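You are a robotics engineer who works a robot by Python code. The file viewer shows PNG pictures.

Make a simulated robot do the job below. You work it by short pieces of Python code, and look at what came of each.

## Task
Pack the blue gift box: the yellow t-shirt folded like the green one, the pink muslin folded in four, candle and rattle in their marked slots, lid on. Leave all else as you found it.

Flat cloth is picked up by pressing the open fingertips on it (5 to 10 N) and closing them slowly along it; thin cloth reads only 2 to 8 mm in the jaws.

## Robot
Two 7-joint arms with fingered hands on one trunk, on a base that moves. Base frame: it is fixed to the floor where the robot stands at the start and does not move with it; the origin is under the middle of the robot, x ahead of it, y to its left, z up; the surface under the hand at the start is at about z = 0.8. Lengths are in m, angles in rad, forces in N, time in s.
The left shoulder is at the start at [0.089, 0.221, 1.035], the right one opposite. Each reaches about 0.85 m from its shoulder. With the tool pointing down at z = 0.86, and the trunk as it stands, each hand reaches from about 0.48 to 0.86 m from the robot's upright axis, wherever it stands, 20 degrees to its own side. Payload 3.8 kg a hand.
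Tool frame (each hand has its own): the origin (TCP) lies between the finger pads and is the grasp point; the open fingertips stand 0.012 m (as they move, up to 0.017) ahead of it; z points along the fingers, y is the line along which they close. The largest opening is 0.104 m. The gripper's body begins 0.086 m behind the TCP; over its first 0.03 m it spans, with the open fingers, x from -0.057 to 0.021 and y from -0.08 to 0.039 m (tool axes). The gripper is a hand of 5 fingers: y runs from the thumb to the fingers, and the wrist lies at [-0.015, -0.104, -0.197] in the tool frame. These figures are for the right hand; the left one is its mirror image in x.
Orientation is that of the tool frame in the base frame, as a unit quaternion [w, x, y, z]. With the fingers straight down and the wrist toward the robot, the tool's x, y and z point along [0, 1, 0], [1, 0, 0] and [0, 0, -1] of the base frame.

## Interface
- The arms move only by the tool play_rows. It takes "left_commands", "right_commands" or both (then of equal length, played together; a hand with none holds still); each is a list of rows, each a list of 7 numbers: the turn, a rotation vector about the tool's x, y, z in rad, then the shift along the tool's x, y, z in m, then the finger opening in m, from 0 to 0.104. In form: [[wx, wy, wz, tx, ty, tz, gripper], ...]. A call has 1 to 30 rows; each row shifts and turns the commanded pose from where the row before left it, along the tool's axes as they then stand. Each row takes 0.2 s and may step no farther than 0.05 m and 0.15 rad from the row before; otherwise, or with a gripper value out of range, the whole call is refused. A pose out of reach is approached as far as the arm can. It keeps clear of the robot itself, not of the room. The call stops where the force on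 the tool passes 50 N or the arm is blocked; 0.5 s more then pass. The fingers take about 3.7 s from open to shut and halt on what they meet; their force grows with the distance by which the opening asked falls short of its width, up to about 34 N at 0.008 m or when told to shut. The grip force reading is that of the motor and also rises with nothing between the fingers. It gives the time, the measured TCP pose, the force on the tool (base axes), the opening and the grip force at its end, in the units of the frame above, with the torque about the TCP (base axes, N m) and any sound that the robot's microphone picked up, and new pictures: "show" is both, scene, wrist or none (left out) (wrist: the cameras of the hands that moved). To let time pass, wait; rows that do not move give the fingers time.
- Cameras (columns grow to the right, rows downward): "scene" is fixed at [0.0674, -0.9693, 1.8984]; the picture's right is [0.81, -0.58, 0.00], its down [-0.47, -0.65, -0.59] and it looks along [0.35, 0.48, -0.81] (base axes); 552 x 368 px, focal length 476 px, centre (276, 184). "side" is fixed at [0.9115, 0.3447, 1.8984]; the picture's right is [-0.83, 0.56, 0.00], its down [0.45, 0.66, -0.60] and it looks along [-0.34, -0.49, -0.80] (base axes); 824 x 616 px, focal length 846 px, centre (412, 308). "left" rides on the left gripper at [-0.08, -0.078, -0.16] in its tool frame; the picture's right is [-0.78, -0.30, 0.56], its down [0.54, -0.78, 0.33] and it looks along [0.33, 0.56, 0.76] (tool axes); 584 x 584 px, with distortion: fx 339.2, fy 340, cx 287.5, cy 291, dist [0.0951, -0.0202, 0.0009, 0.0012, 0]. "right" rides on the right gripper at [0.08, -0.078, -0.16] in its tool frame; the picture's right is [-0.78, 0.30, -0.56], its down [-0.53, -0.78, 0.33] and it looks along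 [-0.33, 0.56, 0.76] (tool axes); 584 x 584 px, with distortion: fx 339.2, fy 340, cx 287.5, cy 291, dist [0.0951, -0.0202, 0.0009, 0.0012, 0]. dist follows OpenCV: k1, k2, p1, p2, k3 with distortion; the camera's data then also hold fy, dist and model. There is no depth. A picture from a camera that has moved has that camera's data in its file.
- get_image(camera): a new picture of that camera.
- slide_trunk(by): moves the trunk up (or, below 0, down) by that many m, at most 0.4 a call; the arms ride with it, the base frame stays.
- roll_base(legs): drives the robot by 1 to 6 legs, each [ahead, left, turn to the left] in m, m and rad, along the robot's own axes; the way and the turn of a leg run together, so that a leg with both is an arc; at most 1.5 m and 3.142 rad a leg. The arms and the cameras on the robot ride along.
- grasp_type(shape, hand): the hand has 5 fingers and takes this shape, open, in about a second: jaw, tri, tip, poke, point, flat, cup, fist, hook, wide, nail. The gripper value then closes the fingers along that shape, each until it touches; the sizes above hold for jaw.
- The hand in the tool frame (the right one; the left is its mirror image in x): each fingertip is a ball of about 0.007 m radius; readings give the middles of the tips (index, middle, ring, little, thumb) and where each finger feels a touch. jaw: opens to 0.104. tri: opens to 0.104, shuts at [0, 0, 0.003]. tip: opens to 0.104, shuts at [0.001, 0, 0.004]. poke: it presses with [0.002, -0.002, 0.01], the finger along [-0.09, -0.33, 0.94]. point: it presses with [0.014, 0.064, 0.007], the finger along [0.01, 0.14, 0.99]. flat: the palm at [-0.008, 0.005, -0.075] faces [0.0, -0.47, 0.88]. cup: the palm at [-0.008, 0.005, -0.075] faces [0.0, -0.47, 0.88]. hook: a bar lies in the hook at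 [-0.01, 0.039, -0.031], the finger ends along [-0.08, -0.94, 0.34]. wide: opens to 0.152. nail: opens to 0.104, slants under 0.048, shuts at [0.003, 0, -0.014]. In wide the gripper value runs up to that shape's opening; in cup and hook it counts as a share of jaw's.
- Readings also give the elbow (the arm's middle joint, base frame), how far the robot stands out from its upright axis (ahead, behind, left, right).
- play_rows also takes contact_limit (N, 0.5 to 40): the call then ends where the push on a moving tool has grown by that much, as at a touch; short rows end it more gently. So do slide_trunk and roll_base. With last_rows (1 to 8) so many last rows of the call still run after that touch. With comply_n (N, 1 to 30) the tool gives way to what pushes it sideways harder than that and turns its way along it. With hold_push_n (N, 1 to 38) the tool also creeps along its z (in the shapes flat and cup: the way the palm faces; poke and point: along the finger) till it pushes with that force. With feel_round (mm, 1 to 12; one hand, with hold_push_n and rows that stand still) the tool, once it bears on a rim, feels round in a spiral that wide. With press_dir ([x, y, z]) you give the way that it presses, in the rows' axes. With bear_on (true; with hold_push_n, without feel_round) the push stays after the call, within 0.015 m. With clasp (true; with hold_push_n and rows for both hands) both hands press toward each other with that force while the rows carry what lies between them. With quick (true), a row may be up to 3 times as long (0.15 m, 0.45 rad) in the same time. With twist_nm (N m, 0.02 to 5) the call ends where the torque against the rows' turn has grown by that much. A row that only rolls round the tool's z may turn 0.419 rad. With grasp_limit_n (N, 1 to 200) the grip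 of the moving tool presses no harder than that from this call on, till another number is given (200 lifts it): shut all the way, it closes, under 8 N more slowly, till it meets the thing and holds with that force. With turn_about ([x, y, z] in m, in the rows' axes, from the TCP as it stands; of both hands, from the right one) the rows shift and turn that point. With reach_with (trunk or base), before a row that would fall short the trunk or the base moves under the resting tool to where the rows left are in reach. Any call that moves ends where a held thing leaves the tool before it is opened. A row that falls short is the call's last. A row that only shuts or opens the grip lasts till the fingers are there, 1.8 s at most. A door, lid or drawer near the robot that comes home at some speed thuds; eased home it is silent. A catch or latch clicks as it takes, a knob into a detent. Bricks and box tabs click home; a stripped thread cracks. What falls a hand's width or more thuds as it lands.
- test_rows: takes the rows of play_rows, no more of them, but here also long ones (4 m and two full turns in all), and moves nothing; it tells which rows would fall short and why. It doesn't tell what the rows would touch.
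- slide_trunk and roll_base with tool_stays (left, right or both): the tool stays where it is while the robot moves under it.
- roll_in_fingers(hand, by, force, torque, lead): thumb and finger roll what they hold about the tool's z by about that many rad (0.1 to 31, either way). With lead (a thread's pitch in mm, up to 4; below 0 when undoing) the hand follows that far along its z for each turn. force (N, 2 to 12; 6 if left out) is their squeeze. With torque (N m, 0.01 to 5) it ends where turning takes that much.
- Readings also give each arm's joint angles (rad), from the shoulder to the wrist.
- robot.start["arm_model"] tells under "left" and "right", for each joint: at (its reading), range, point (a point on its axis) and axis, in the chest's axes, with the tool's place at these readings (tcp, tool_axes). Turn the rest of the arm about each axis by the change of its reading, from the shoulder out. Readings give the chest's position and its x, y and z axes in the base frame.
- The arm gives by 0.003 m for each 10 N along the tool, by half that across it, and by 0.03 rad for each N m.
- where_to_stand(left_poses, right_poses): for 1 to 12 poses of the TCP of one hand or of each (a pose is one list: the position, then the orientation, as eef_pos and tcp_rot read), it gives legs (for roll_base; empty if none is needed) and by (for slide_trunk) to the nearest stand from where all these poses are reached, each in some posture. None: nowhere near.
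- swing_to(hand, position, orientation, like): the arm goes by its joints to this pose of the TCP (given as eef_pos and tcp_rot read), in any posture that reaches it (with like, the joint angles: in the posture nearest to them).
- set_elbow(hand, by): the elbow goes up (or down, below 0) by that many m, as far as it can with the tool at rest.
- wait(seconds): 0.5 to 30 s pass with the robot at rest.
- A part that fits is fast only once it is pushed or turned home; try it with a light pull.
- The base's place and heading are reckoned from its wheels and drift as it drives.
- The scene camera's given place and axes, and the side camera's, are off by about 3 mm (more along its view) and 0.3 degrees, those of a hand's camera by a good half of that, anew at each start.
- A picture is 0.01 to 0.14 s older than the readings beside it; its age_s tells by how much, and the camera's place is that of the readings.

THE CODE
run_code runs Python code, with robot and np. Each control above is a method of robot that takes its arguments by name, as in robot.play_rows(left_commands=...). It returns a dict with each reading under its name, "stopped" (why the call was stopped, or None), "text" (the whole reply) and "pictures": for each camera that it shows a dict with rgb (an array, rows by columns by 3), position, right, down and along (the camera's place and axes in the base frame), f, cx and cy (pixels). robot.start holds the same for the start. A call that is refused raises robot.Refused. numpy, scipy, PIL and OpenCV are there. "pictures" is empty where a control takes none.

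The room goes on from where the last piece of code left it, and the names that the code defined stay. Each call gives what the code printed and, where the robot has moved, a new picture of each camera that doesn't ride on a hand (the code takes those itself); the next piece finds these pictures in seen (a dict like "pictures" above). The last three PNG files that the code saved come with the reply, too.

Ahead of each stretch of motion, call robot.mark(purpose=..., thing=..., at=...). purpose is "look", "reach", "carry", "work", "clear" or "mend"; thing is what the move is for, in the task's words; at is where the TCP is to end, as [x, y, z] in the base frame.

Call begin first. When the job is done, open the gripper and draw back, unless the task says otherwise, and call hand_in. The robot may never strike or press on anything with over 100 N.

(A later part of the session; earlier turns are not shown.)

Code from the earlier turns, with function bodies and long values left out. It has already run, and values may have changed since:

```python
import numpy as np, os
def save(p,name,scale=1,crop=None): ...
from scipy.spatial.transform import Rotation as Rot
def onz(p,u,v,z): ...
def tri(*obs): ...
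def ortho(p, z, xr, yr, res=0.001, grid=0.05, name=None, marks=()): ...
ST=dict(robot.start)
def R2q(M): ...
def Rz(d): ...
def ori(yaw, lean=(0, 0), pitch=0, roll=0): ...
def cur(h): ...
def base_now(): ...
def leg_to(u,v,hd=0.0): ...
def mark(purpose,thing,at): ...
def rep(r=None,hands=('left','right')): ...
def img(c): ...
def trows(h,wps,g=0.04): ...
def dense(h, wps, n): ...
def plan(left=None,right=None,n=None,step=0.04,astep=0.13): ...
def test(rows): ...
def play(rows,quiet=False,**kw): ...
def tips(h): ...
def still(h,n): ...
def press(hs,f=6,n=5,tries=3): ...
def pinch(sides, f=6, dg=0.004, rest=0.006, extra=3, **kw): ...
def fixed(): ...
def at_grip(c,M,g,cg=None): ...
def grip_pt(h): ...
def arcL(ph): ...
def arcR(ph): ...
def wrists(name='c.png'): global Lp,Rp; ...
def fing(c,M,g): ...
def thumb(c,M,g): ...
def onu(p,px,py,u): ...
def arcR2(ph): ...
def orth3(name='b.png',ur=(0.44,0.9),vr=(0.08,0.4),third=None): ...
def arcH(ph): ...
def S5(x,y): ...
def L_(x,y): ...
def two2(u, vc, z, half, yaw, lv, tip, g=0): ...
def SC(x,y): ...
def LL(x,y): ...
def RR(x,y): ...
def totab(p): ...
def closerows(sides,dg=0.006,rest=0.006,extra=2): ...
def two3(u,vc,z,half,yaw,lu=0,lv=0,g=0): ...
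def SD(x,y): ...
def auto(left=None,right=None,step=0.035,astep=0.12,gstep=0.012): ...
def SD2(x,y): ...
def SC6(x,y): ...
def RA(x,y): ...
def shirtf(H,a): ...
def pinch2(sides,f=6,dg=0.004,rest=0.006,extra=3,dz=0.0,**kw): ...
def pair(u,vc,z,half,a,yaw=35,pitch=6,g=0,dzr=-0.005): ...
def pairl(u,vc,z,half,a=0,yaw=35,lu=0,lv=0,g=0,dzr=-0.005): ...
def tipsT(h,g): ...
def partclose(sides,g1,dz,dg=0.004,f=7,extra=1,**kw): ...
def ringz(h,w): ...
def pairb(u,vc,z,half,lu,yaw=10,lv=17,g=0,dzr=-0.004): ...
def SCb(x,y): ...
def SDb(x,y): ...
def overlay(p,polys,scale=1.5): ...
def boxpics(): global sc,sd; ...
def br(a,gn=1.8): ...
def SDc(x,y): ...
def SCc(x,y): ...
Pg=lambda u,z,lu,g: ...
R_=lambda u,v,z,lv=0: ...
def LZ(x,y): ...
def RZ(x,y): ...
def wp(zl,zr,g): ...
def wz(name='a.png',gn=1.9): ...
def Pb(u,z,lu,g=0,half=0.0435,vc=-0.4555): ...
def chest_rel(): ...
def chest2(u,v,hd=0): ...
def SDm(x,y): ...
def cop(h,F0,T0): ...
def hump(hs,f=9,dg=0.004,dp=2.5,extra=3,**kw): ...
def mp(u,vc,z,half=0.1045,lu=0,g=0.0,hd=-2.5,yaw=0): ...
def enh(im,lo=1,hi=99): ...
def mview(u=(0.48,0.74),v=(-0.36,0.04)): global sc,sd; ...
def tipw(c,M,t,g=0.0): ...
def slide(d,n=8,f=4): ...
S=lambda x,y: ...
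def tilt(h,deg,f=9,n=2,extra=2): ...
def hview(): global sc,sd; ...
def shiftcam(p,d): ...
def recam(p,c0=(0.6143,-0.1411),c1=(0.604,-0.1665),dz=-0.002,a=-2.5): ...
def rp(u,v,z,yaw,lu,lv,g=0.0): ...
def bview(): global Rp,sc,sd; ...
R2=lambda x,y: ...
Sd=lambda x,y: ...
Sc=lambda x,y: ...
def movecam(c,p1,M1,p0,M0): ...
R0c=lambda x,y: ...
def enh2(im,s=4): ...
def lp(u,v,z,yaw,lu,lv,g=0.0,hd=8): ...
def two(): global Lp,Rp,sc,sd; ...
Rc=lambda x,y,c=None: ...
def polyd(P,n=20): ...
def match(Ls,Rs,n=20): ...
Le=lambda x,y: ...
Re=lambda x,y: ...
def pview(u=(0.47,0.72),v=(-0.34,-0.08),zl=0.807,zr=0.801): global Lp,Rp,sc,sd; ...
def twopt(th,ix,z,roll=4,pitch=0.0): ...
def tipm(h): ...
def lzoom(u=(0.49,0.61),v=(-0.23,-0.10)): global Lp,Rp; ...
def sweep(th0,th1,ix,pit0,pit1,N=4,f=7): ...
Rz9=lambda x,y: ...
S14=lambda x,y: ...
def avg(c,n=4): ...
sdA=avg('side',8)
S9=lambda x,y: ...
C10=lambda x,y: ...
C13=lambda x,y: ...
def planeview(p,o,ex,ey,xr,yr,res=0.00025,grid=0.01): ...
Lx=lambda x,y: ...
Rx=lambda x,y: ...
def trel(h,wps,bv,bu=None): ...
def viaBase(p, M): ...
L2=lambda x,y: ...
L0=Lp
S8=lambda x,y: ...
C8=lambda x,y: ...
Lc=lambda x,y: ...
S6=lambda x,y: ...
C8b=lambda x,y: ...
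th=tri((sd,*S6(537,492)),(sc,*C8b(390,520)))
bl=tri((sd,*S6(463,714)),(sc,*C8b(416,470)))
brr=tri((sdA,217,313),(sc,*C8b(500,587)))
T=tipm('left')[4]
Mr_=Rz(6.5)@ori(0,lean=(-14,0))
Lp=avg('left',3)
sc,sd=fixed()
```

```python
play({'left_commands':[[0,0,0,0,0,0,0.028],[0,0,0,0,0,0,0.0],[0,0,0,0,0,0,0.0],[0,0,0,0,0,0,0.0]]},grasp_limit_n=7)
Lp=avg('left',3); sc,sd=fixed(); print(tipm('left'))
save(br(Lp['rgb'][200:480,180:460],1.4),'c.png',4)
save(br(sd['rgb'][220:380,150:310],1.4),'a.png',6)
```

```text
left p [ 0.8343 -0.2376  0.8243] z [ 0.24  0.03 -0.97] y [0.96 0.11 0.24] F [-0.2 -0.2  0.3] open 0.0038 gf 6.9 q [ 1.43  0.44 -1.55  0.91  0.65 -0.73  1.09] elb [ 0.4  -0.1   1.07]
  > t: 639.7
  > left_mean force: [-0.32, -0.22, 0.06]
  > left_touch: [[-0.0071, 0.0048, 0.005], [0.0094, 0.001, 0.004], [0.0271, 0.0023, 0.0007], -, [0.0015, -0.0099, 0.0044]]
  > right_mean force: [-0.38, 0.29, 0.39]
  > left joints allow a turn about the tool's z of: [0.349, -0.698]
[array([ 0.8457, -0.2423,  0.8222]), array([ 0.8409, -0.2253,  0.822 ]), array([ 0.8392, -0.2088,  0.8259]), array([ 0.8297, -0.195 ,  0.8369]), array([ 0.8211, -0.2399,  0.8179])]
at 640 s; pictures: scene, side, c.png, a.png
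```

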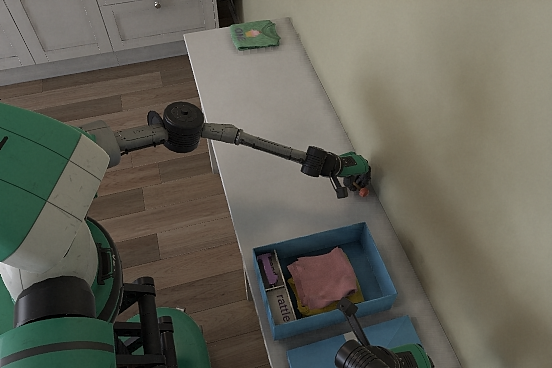

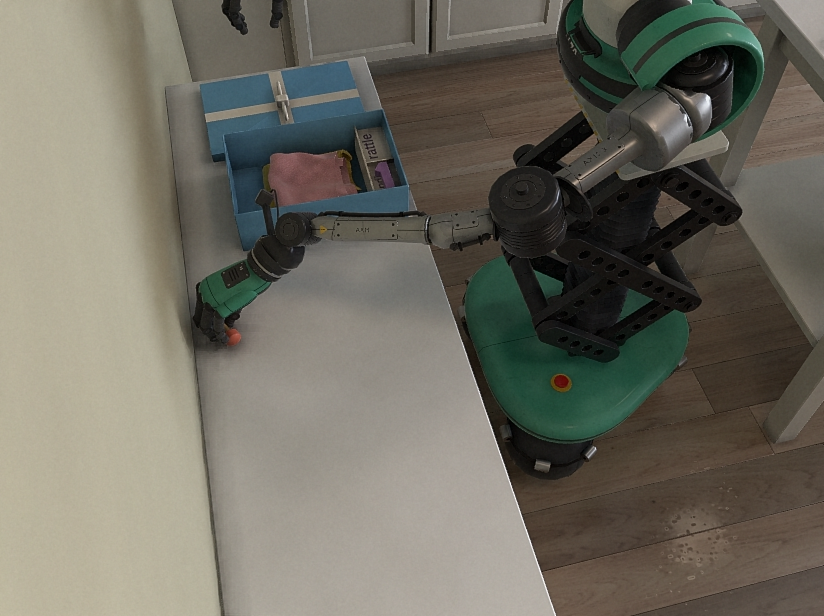

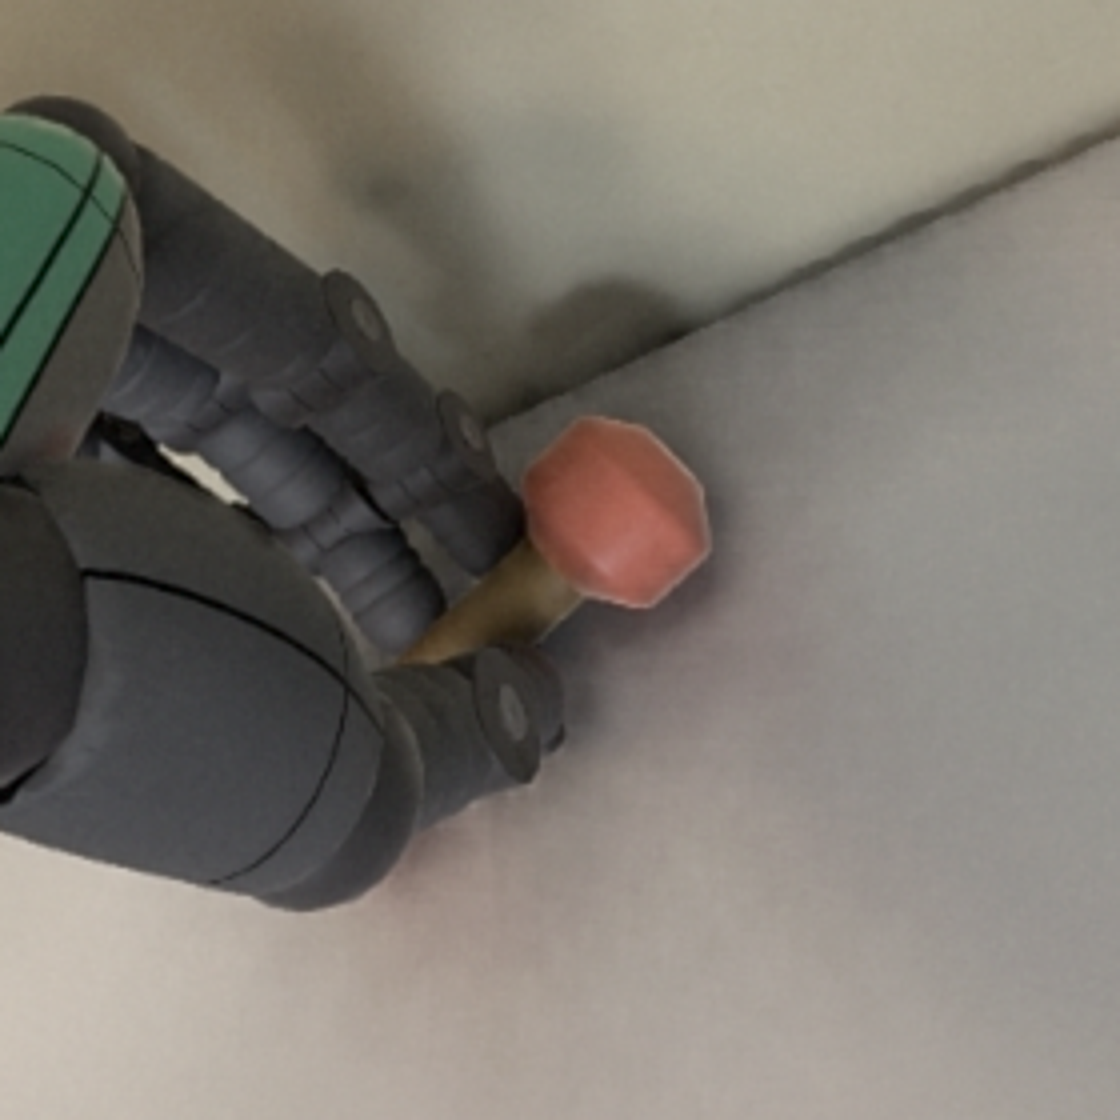

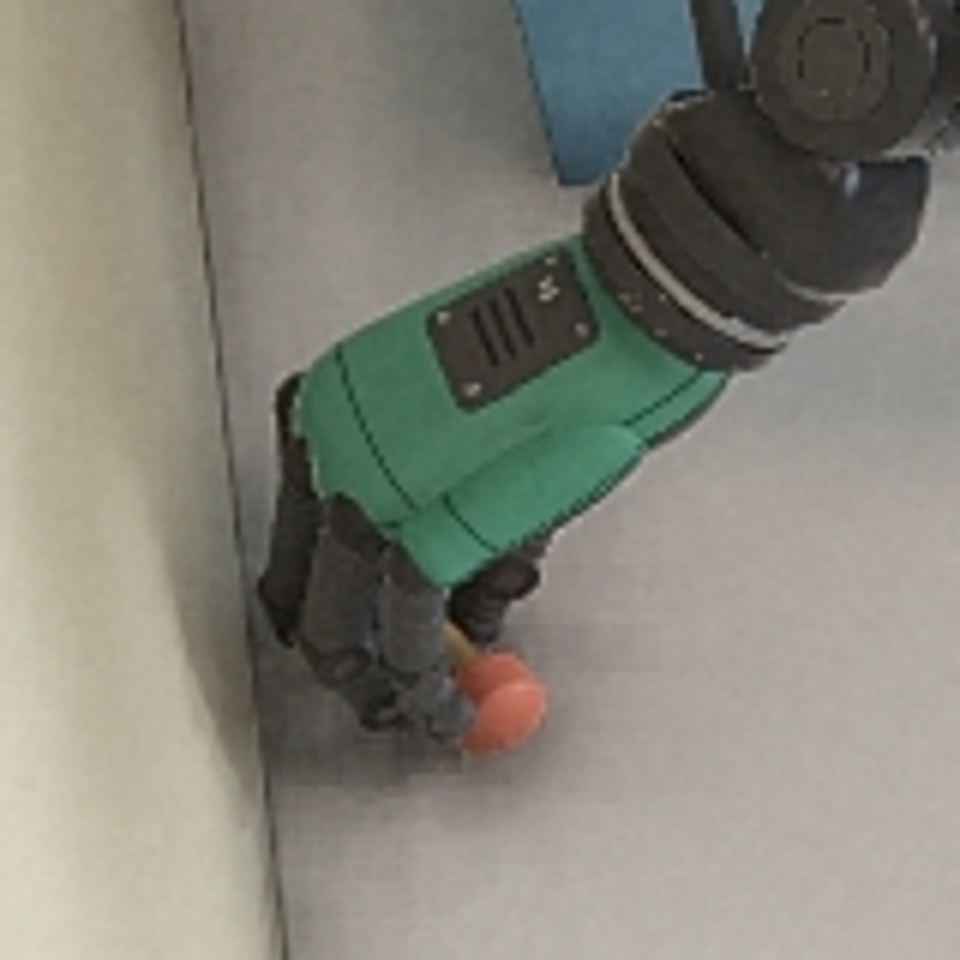

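```python
Mt=Rz(-3.8)@Rot.from_rotvec([0,np.radians(21),0]).as_matrix()@ori(-14)
cT=np.array([0.001,-0.004,0.003])
tgt=np.array([0.5015,-0.5215,0.879])-Mt@cT; print(tgt)
mark('carry','rattle',tgt)
play(auto(left=[(np.array([0.829,-0.238,0.85]),Mr_,0.0)],step=0.01),quiet=True)
print(ST['left_opening'],ST['left_touch'])
if ST['left_opening']>0.002:
    w=[(np.array([0.795,-0.26,0.905]),Rz(4)@ori(0,lean=(-11,0)),0.0),(np.array([0.73,-0.33,0.94]),Rz(-2)@ori(0,lean=(-3,0)),0.0),(np.array([0.56,-0.48,0.94]),Rz(-14)@ori(0,lean=(16,0)),0.0),(tgt+[0.002,0,0.04],Mt,0.0)]
    rows=auto(left=w,step=0.028,astep=0.1)
    if test(rows): play(rows)
Lp=avg('left',3); sc,sd=fixed(); print(tipm('left'))
save(br(Lp['rgb'],1.3),'c.png',2)
save(br(sd['rgb'][70:210,310:450],1.5),'a.png',7); save(br(sc['rgb'][230:350,230:350],1.9),'b.png',8)
```

```text
[ 0.5058 -0.5237  0.8805]
0.0038 [[-0.0071, 0.0054, 0.0046], [0.0097, 0.0017, 0.0034], [0.0259, 0.003, 0.001], None, [0.0006, -0.0088, 0.004]]
rows 17 | every row is in reach
left p [ 0.5064 -0.5233  0.9183] z [-0.35  0.02 -0.94] y [ 0.89 -0.3  -0.34] F [-0.5 -0.5 -0.3] open 0.0038 gf 7.2 q [ 1.57  0.24 -1.46  1.64  1.21 -1.46  1.16] elb [ 0.42 -0.16  1.11]
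  > t: 644.5
  > left_touch: [[-0.0075, 0.0054, 0.0059], [0.0095, 0.0005, 0.0043], [0.026, 0.0028, 0.0008], -, [0.0007, -0.009, 0.0034]]
  > left joints allow a turn about the tool's z of: [2.094, -1.571]
[array([ 0.5119, -0.532 ,  0.9111]), array([ 0.5137, -0.5156,  0.9116]), array([ 0.5217, -0.5003,  0.9132]), array([ 0.5261, -0.4839,  0.9247]), array([ 0.4922, -0.5197,  0.9205])]
at 645 s; pictures: scene, side, c.png, a.png, b.png
```

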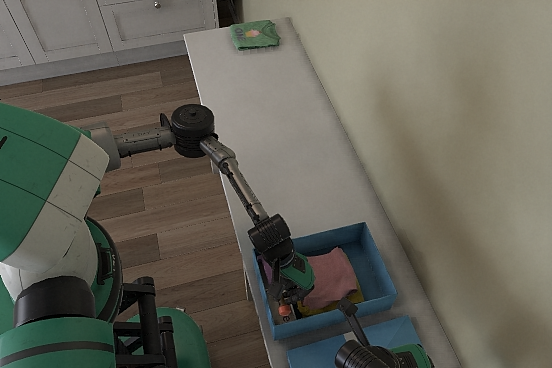

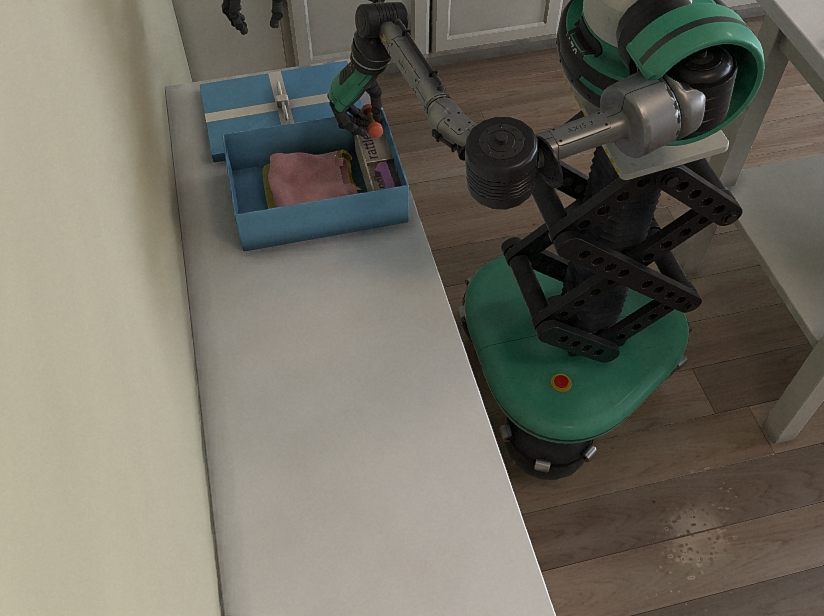

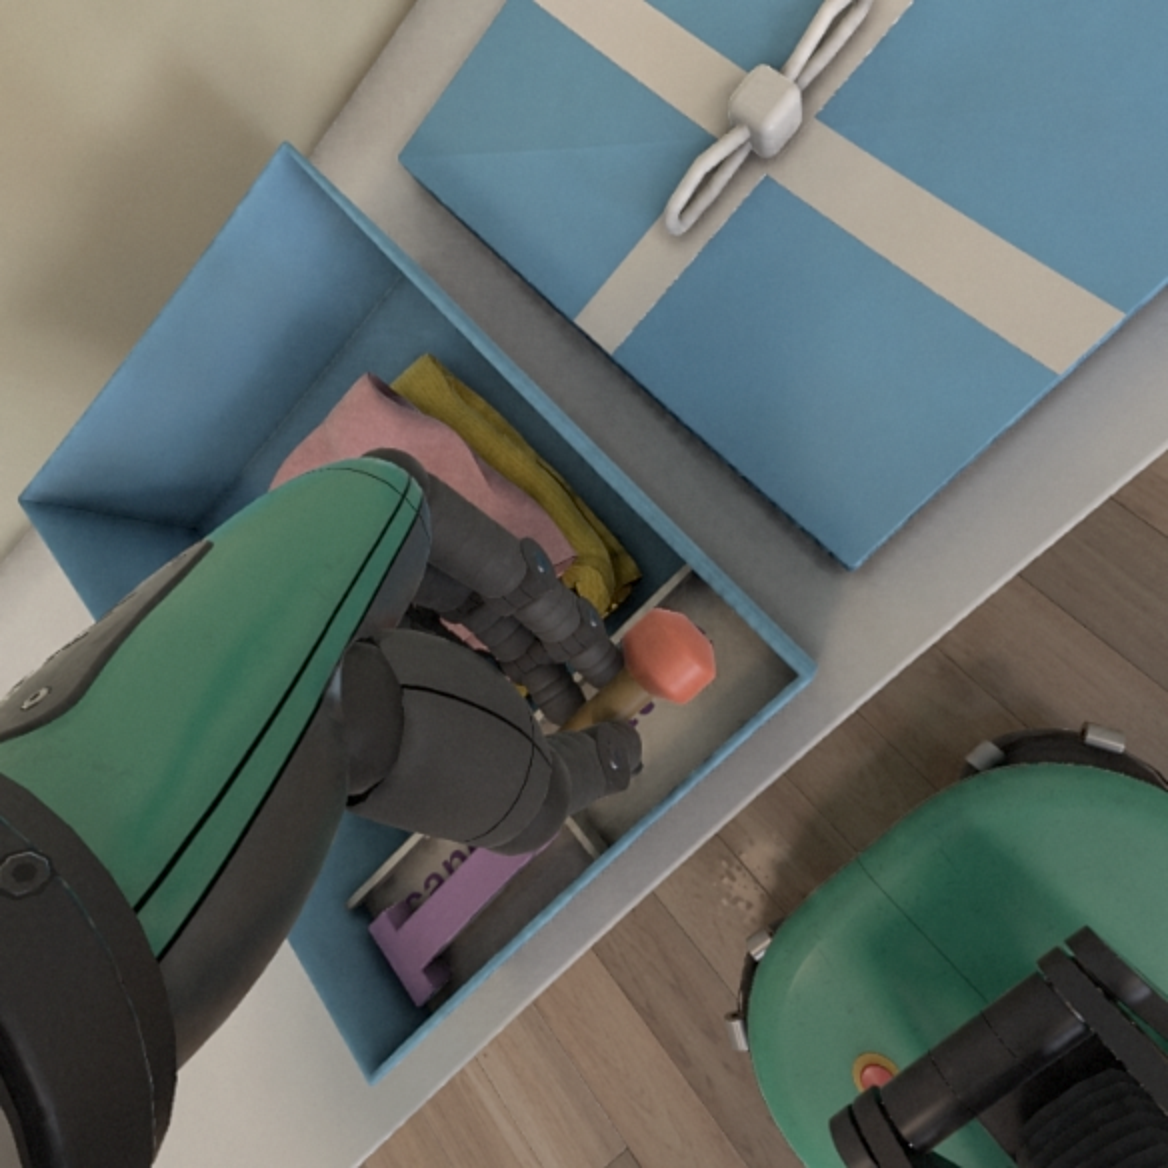

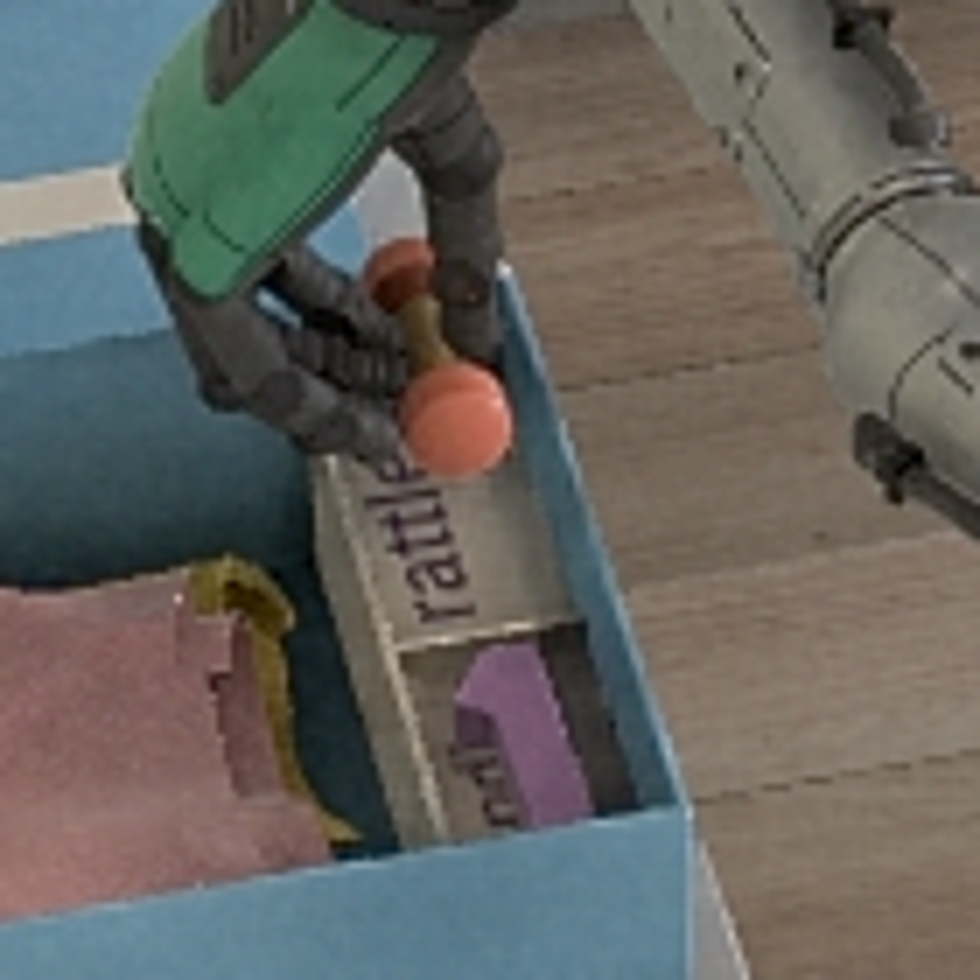

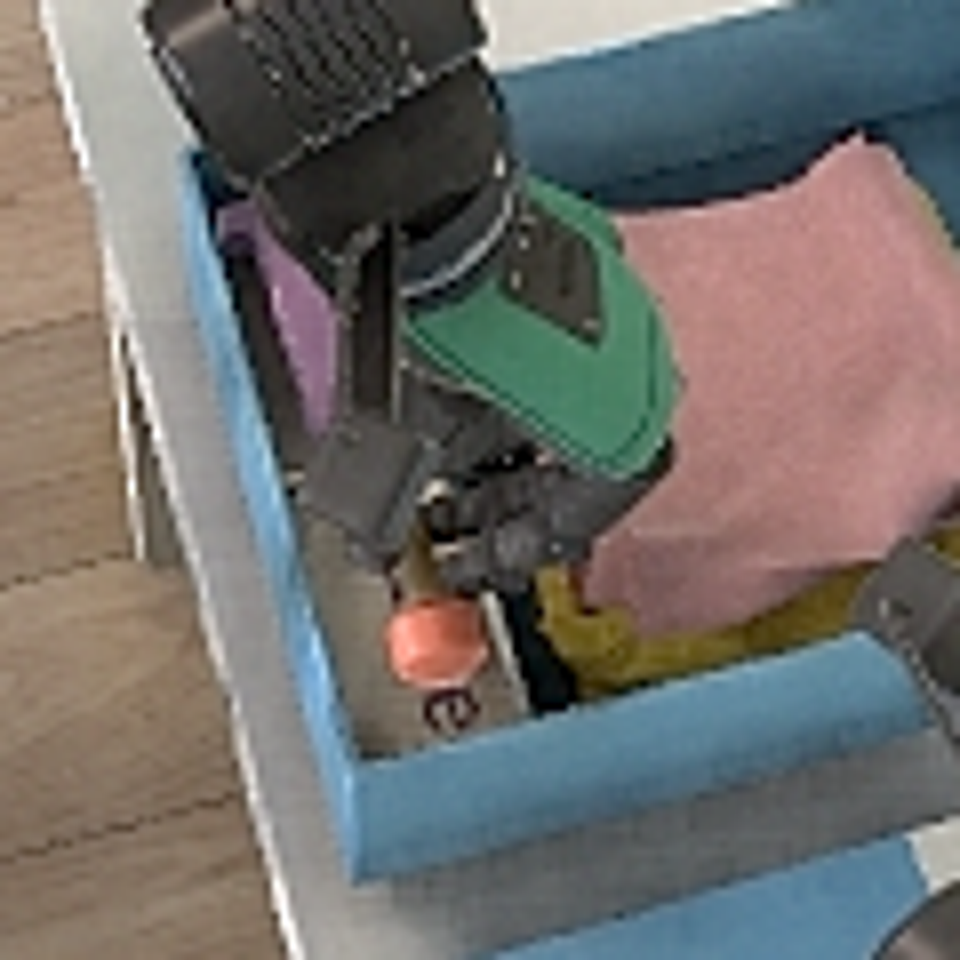

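```python
L1=Lp
S7=lambda x,y:(310+x/7-0.5,70+y/7-0.5); C8c=lambda x,y:(230+x/8-0.5,230+y/8-0.5)
rb=tri((sd,*S7(404,279)),(sc,*C8c(437,640))); NR=tri((sd,*S7(503,265)),(sc,*C8c(357,767))); print(rb,NR)
for z in (0.905,0.91,0.915,0.92,0.925): 
    a=onz(sd,*S7(455,420),z); b=onz(sd,*S7(404,279),rb[0][2]); print(z,a,np.linalg.norm(a-b))
print(b, onz(sd,*S7(503,265),NR[0][2]))
for nm,q in [('NR',(818,669)),('NL',(372,1085)),('FL',(18,500)),('FR',(286,141))]: print(nm,onz(L1,*L2(*q),0.893))
print('FL',tri((L0,*L2(305,237)),(L1,*L2(18,500))),'NL',tri((L0,*L2(648,818)),(L1,*L2(372,1085))))
print('ball',[onz(L1,*L2(669,656),z) for z in (0.912,0.917,0.922)])
print('div',onz(L1,*L2(570,820),0.867),onz(L1,*L2(598,855),0.867),'part',onz(L1,*L2(688,570),0.867))
```

```text
(array([ 0.5233, -0.5167,  0.9131]), [0.0045, 0.0045]) (array([ 0.4943, -0.5378,  0.8945]), [0.0037, 0.0037])
0.905 [ 0.525  -0.4725  0.905 ] 0.04616187338234678
0.91 [ 0.5261 -0.4669  0.91  ] 0.05107389458022939
0.915 [ 0.5271 -0.4613  0.915 ] 0.05657582818855842
0.92 [ 0.5282 -0.4557  0.92  ] 0.06251210632393164
0.925 [ 0.5293 -0.4501  0.925 ] 0.06877034254016835
[ 0.5277 -0.5179  0.9131] [ 0.4979 -0.5387  0.8945]
NR [ 0.4701 -0.572   0.893 ]
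NL [ 0.4841 -0.3746  0.893 ]
FL [ 0.7717 -0.3925  0.893 ]
FR [ 0.7573 -0.5905  0.893 ]
FL (array([ 0.7705, -0.3926,  0.8931]), [0.0007, 0.0007]) NL (array([ 0.4841, -0.3732,  0.8917]), [0.0001, 0.0001])
ball [array([ 0.5005, -0.5485,  0.912 ]), array([ 0.4997, -0.5493,  0.917 ]), array([ 0.4989, -0.5501,  0.922 ])]
div [ 0.4954 -0.4738  0.867 ] [ 0.4805 -0.4731  0.867 ] part [ 0.5227 -0.5678  0.867 ]
at 645 s; pictures: none, as the robot has not moved
```

```python
p_,_=cur('left')
mark('carry','rattle',(0.506,-0.523,0.879))
play(auto(left=[(np.array([0.5062,-0.523,0.895]),Mt,0.0)],step=0.01),quiet=True)
play(auto(left=[(np.array([0.506,-0.523,0.878]),Mt,0.0)],step=0.003),contact_limit=1.5)
Lp=avg('left',3); sc,sd=fixed(); print(tipm('left'))
save(br(Lp['rgb'][200:520,160:480],1.4),'c.png',3.6)
save(br(sd['rgb'][70:210,310:450],1.5),'a.png',7)
```

```text
left p [ 0.5061 -0.5225  0.8787] z [-0.35  0.02 -0.94] y [ 0.89 -0.3  -0.34] F [-0.1 -0.5 -0.8] open 0.0032 gf 7.0 q [ 1.51  0.25 -1.5   1.62  1.14 -1.4   1.17] elb [ 0.41 -0.16  1.09]
  > t: 647.3
  > left_touch: [[-0.0082, 0.0047, 0.0049], [0.0085, 0.0012, 0.0041], [0.0262, 0.0041, 0.0006], -, [0.0006, -0.0082, 0.0044]]
  > left joints allow a turn about the tool's z of: [2.094, -1.571]
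[array([ 0.5106, -0.5327,  0.8713]), array([ 0.514 , -0.5149,  0.8714]), array([ 0.5214, -0.4995,  0.8736]), array([ 0.5258, -0.483 ,  0.8852]), array([ 0.4922, -0.5191,  0.8796])]
at 647 s; pictures: scene, side, c.png, a.png
```

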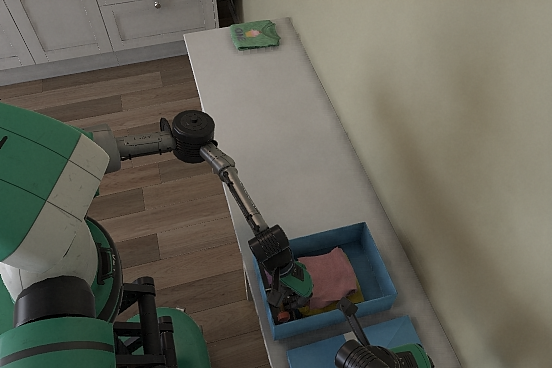

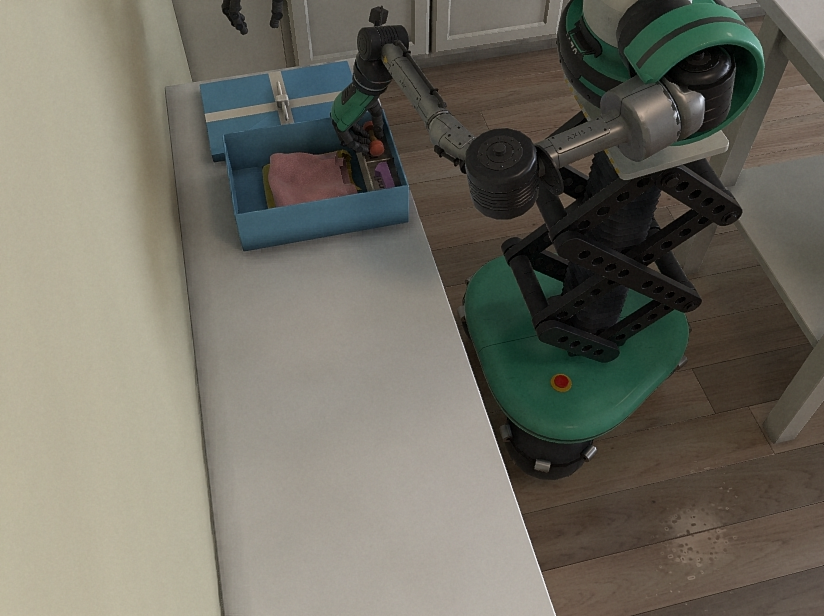

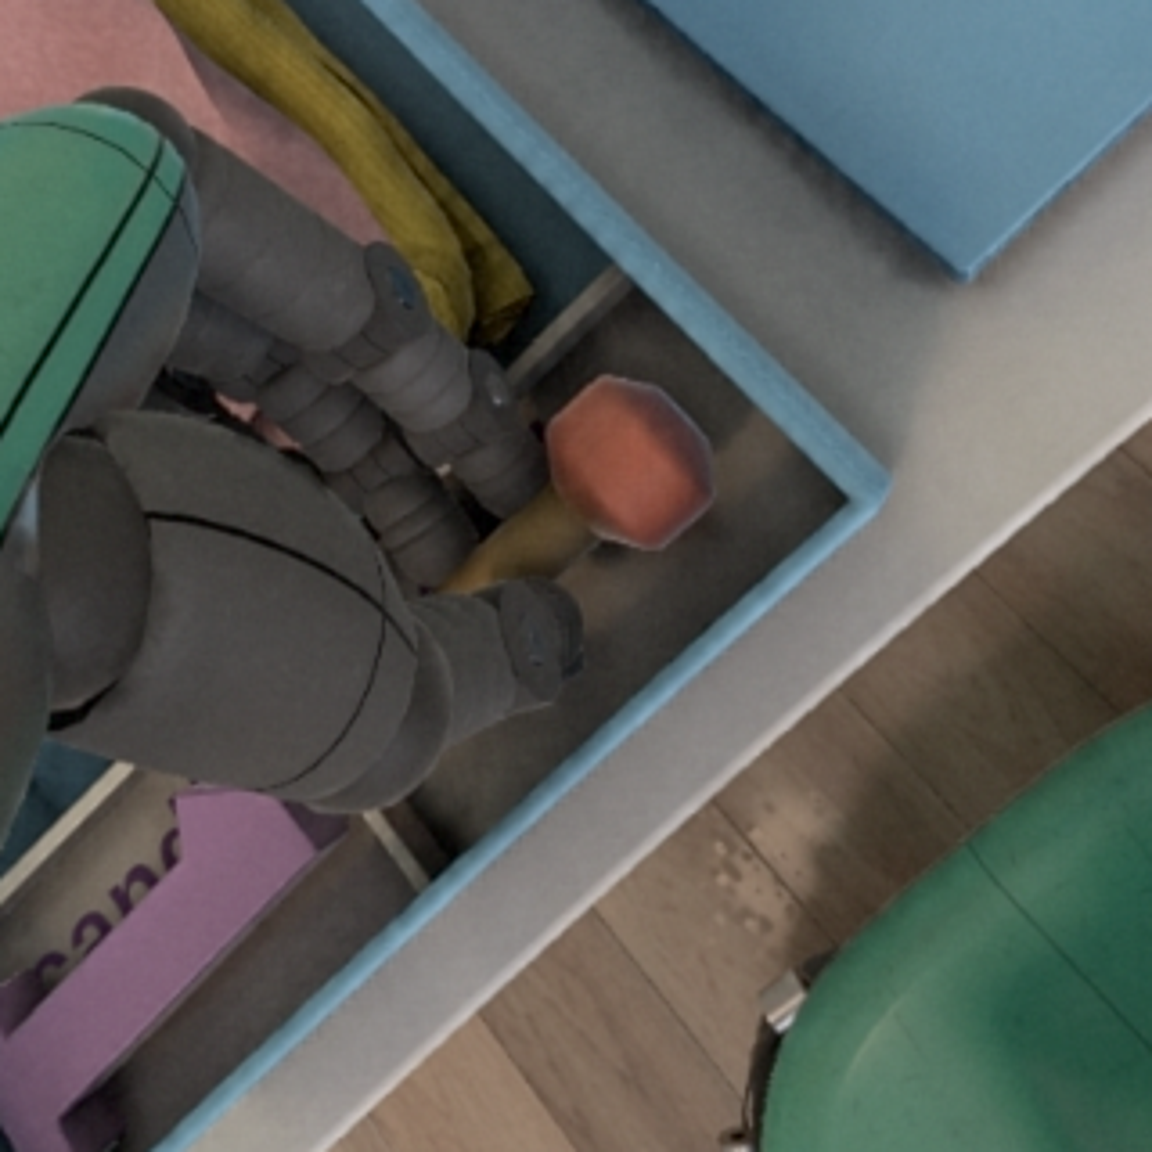

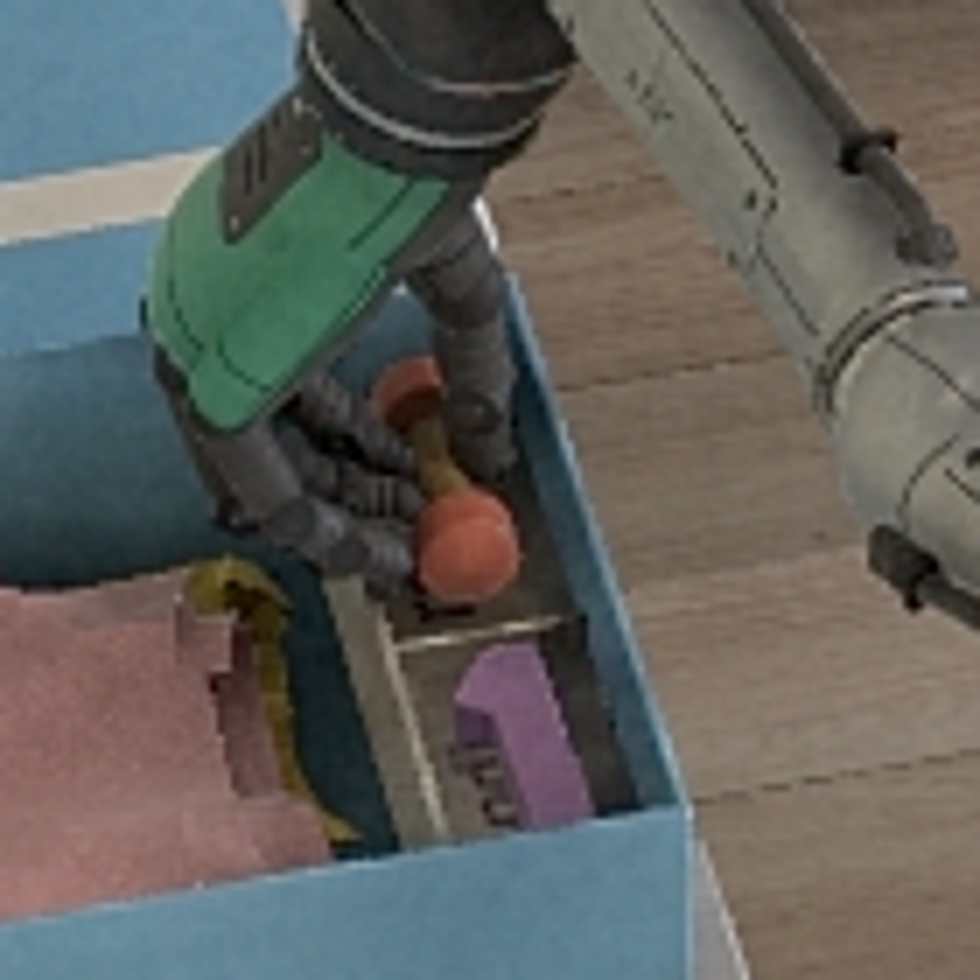

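```python
mark('clear','rattle',(0.505,-0.523,0.882))
play(auto(left=[(np.array([0.5055,-0.5225,0.880]),Mt,0.012),(np.array([0.505,-0.5225,0.882]),Mt,0.019),(np.array([0.505,-0.5225,0.8825]),Mt,0.019)],step=0.003,gstep=0.012))
Lp=avg('left',3); sc,sd=fixed(); print(tipm('left'))
save(br(Lp['rgb'][200:520,160:480],1.4),'c.png',3.6)
save(br(sd['rgb'][70:210,310:450],1.5),'a.png',7)
```

```text
left p [ 0.5056 -0.5226  0.8816] z [-0.35  0.02 -0.94] y [ 0.89 -0.3  -0.34] F [-0.6 -0.5 -0.7] open 0.0191 gf 0.0 q [ 1.52  0.25 -1.5   1.63  1.15 -1.41  1.17] elb [ 0.41 -0.16  1.1 ]
  > t: 648.4
  > left joints allow a turn about the tool's z of: [2.094, -1.571]
[array([ 0.5173, -0.5333,  0.8725]), array([ 0.5222, -0.5173,  0.8711]), array([ 0.5286, -0.5018,  0.8737]), array([ 0.5367, -0.4867,  0.8835]), array([ 0.4877, -0.5175,  0.8858])]
at 648 s; pictures: scene, side, c.png, a.png
```

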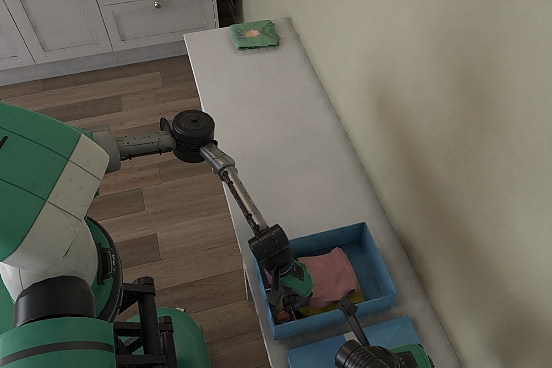

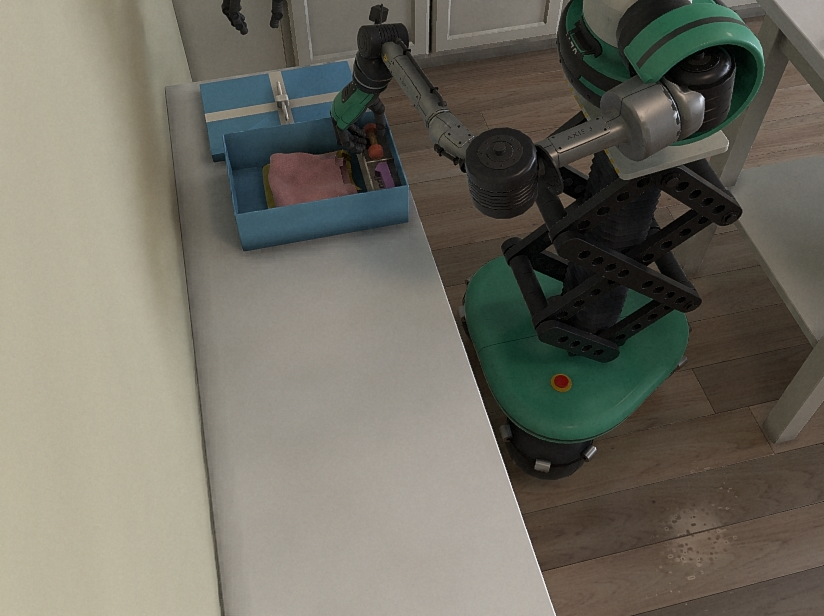

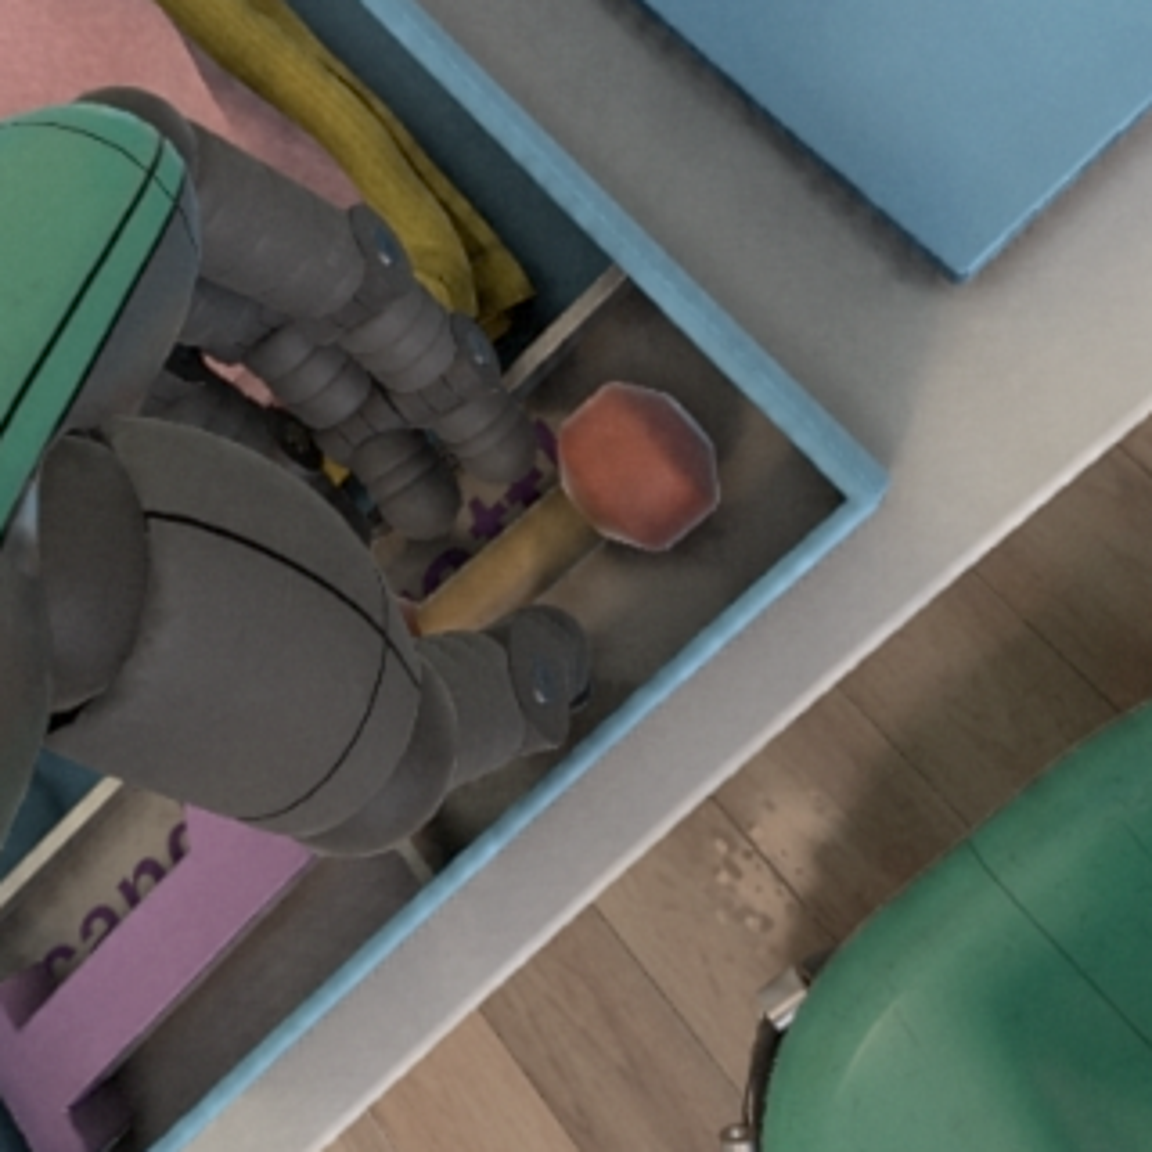

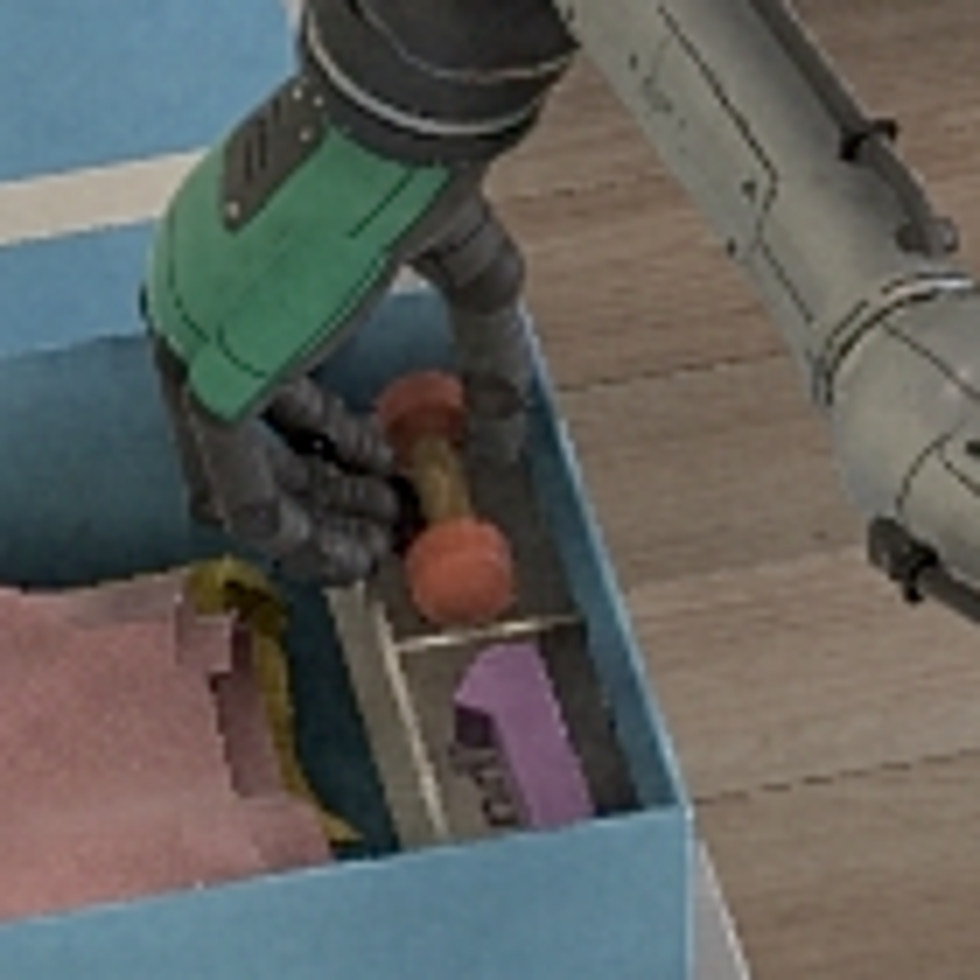

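```python
L2p=Lp
Rp=avg('right',4); R0p=Rp
Lc2=lambda x,y:(160+x/3.6-0.5,200+y/3.6-0.5)
print('lid NL',tri((L1,*L2(852,568)),(L2p,*Lc2(962,277))))
print('lid FL',tri((L1,*L2(399,158)),(Rp,*L2(241,410))),'box FR',tri((L1,*L2(286,141)),(Rp,*L2(148,299))),'knob',tri((L1,*L2(767,107)),(Rp,*L2(283,780))))
save(br(Rp['rgb'][330:450,60:220],1.3),'a.png',7)
save(br(L1['rgb'][0:130,310:460],1.3),'b.png',7)
save(br(sdA['rgb'][50:170,190:370],1.3),'c.png',7)
```

```text
lid NL (array([ 0.4873, -0.608 ,  0.8044]), [0.0001, 0.0001])
lid FL (array([ 0.7705, -0.626 ,  0.8304]), [0.0051, 0.0051]) box FR (array([ 0.7479, -0.5935,  0.8959]), [0.0046, 0.0046]) knob (array([ 0.6232, -0.717 ,  0.8421]), [0.0019, 0.0019])
at 648 s; pictures: a.png, b.png, c.png
```

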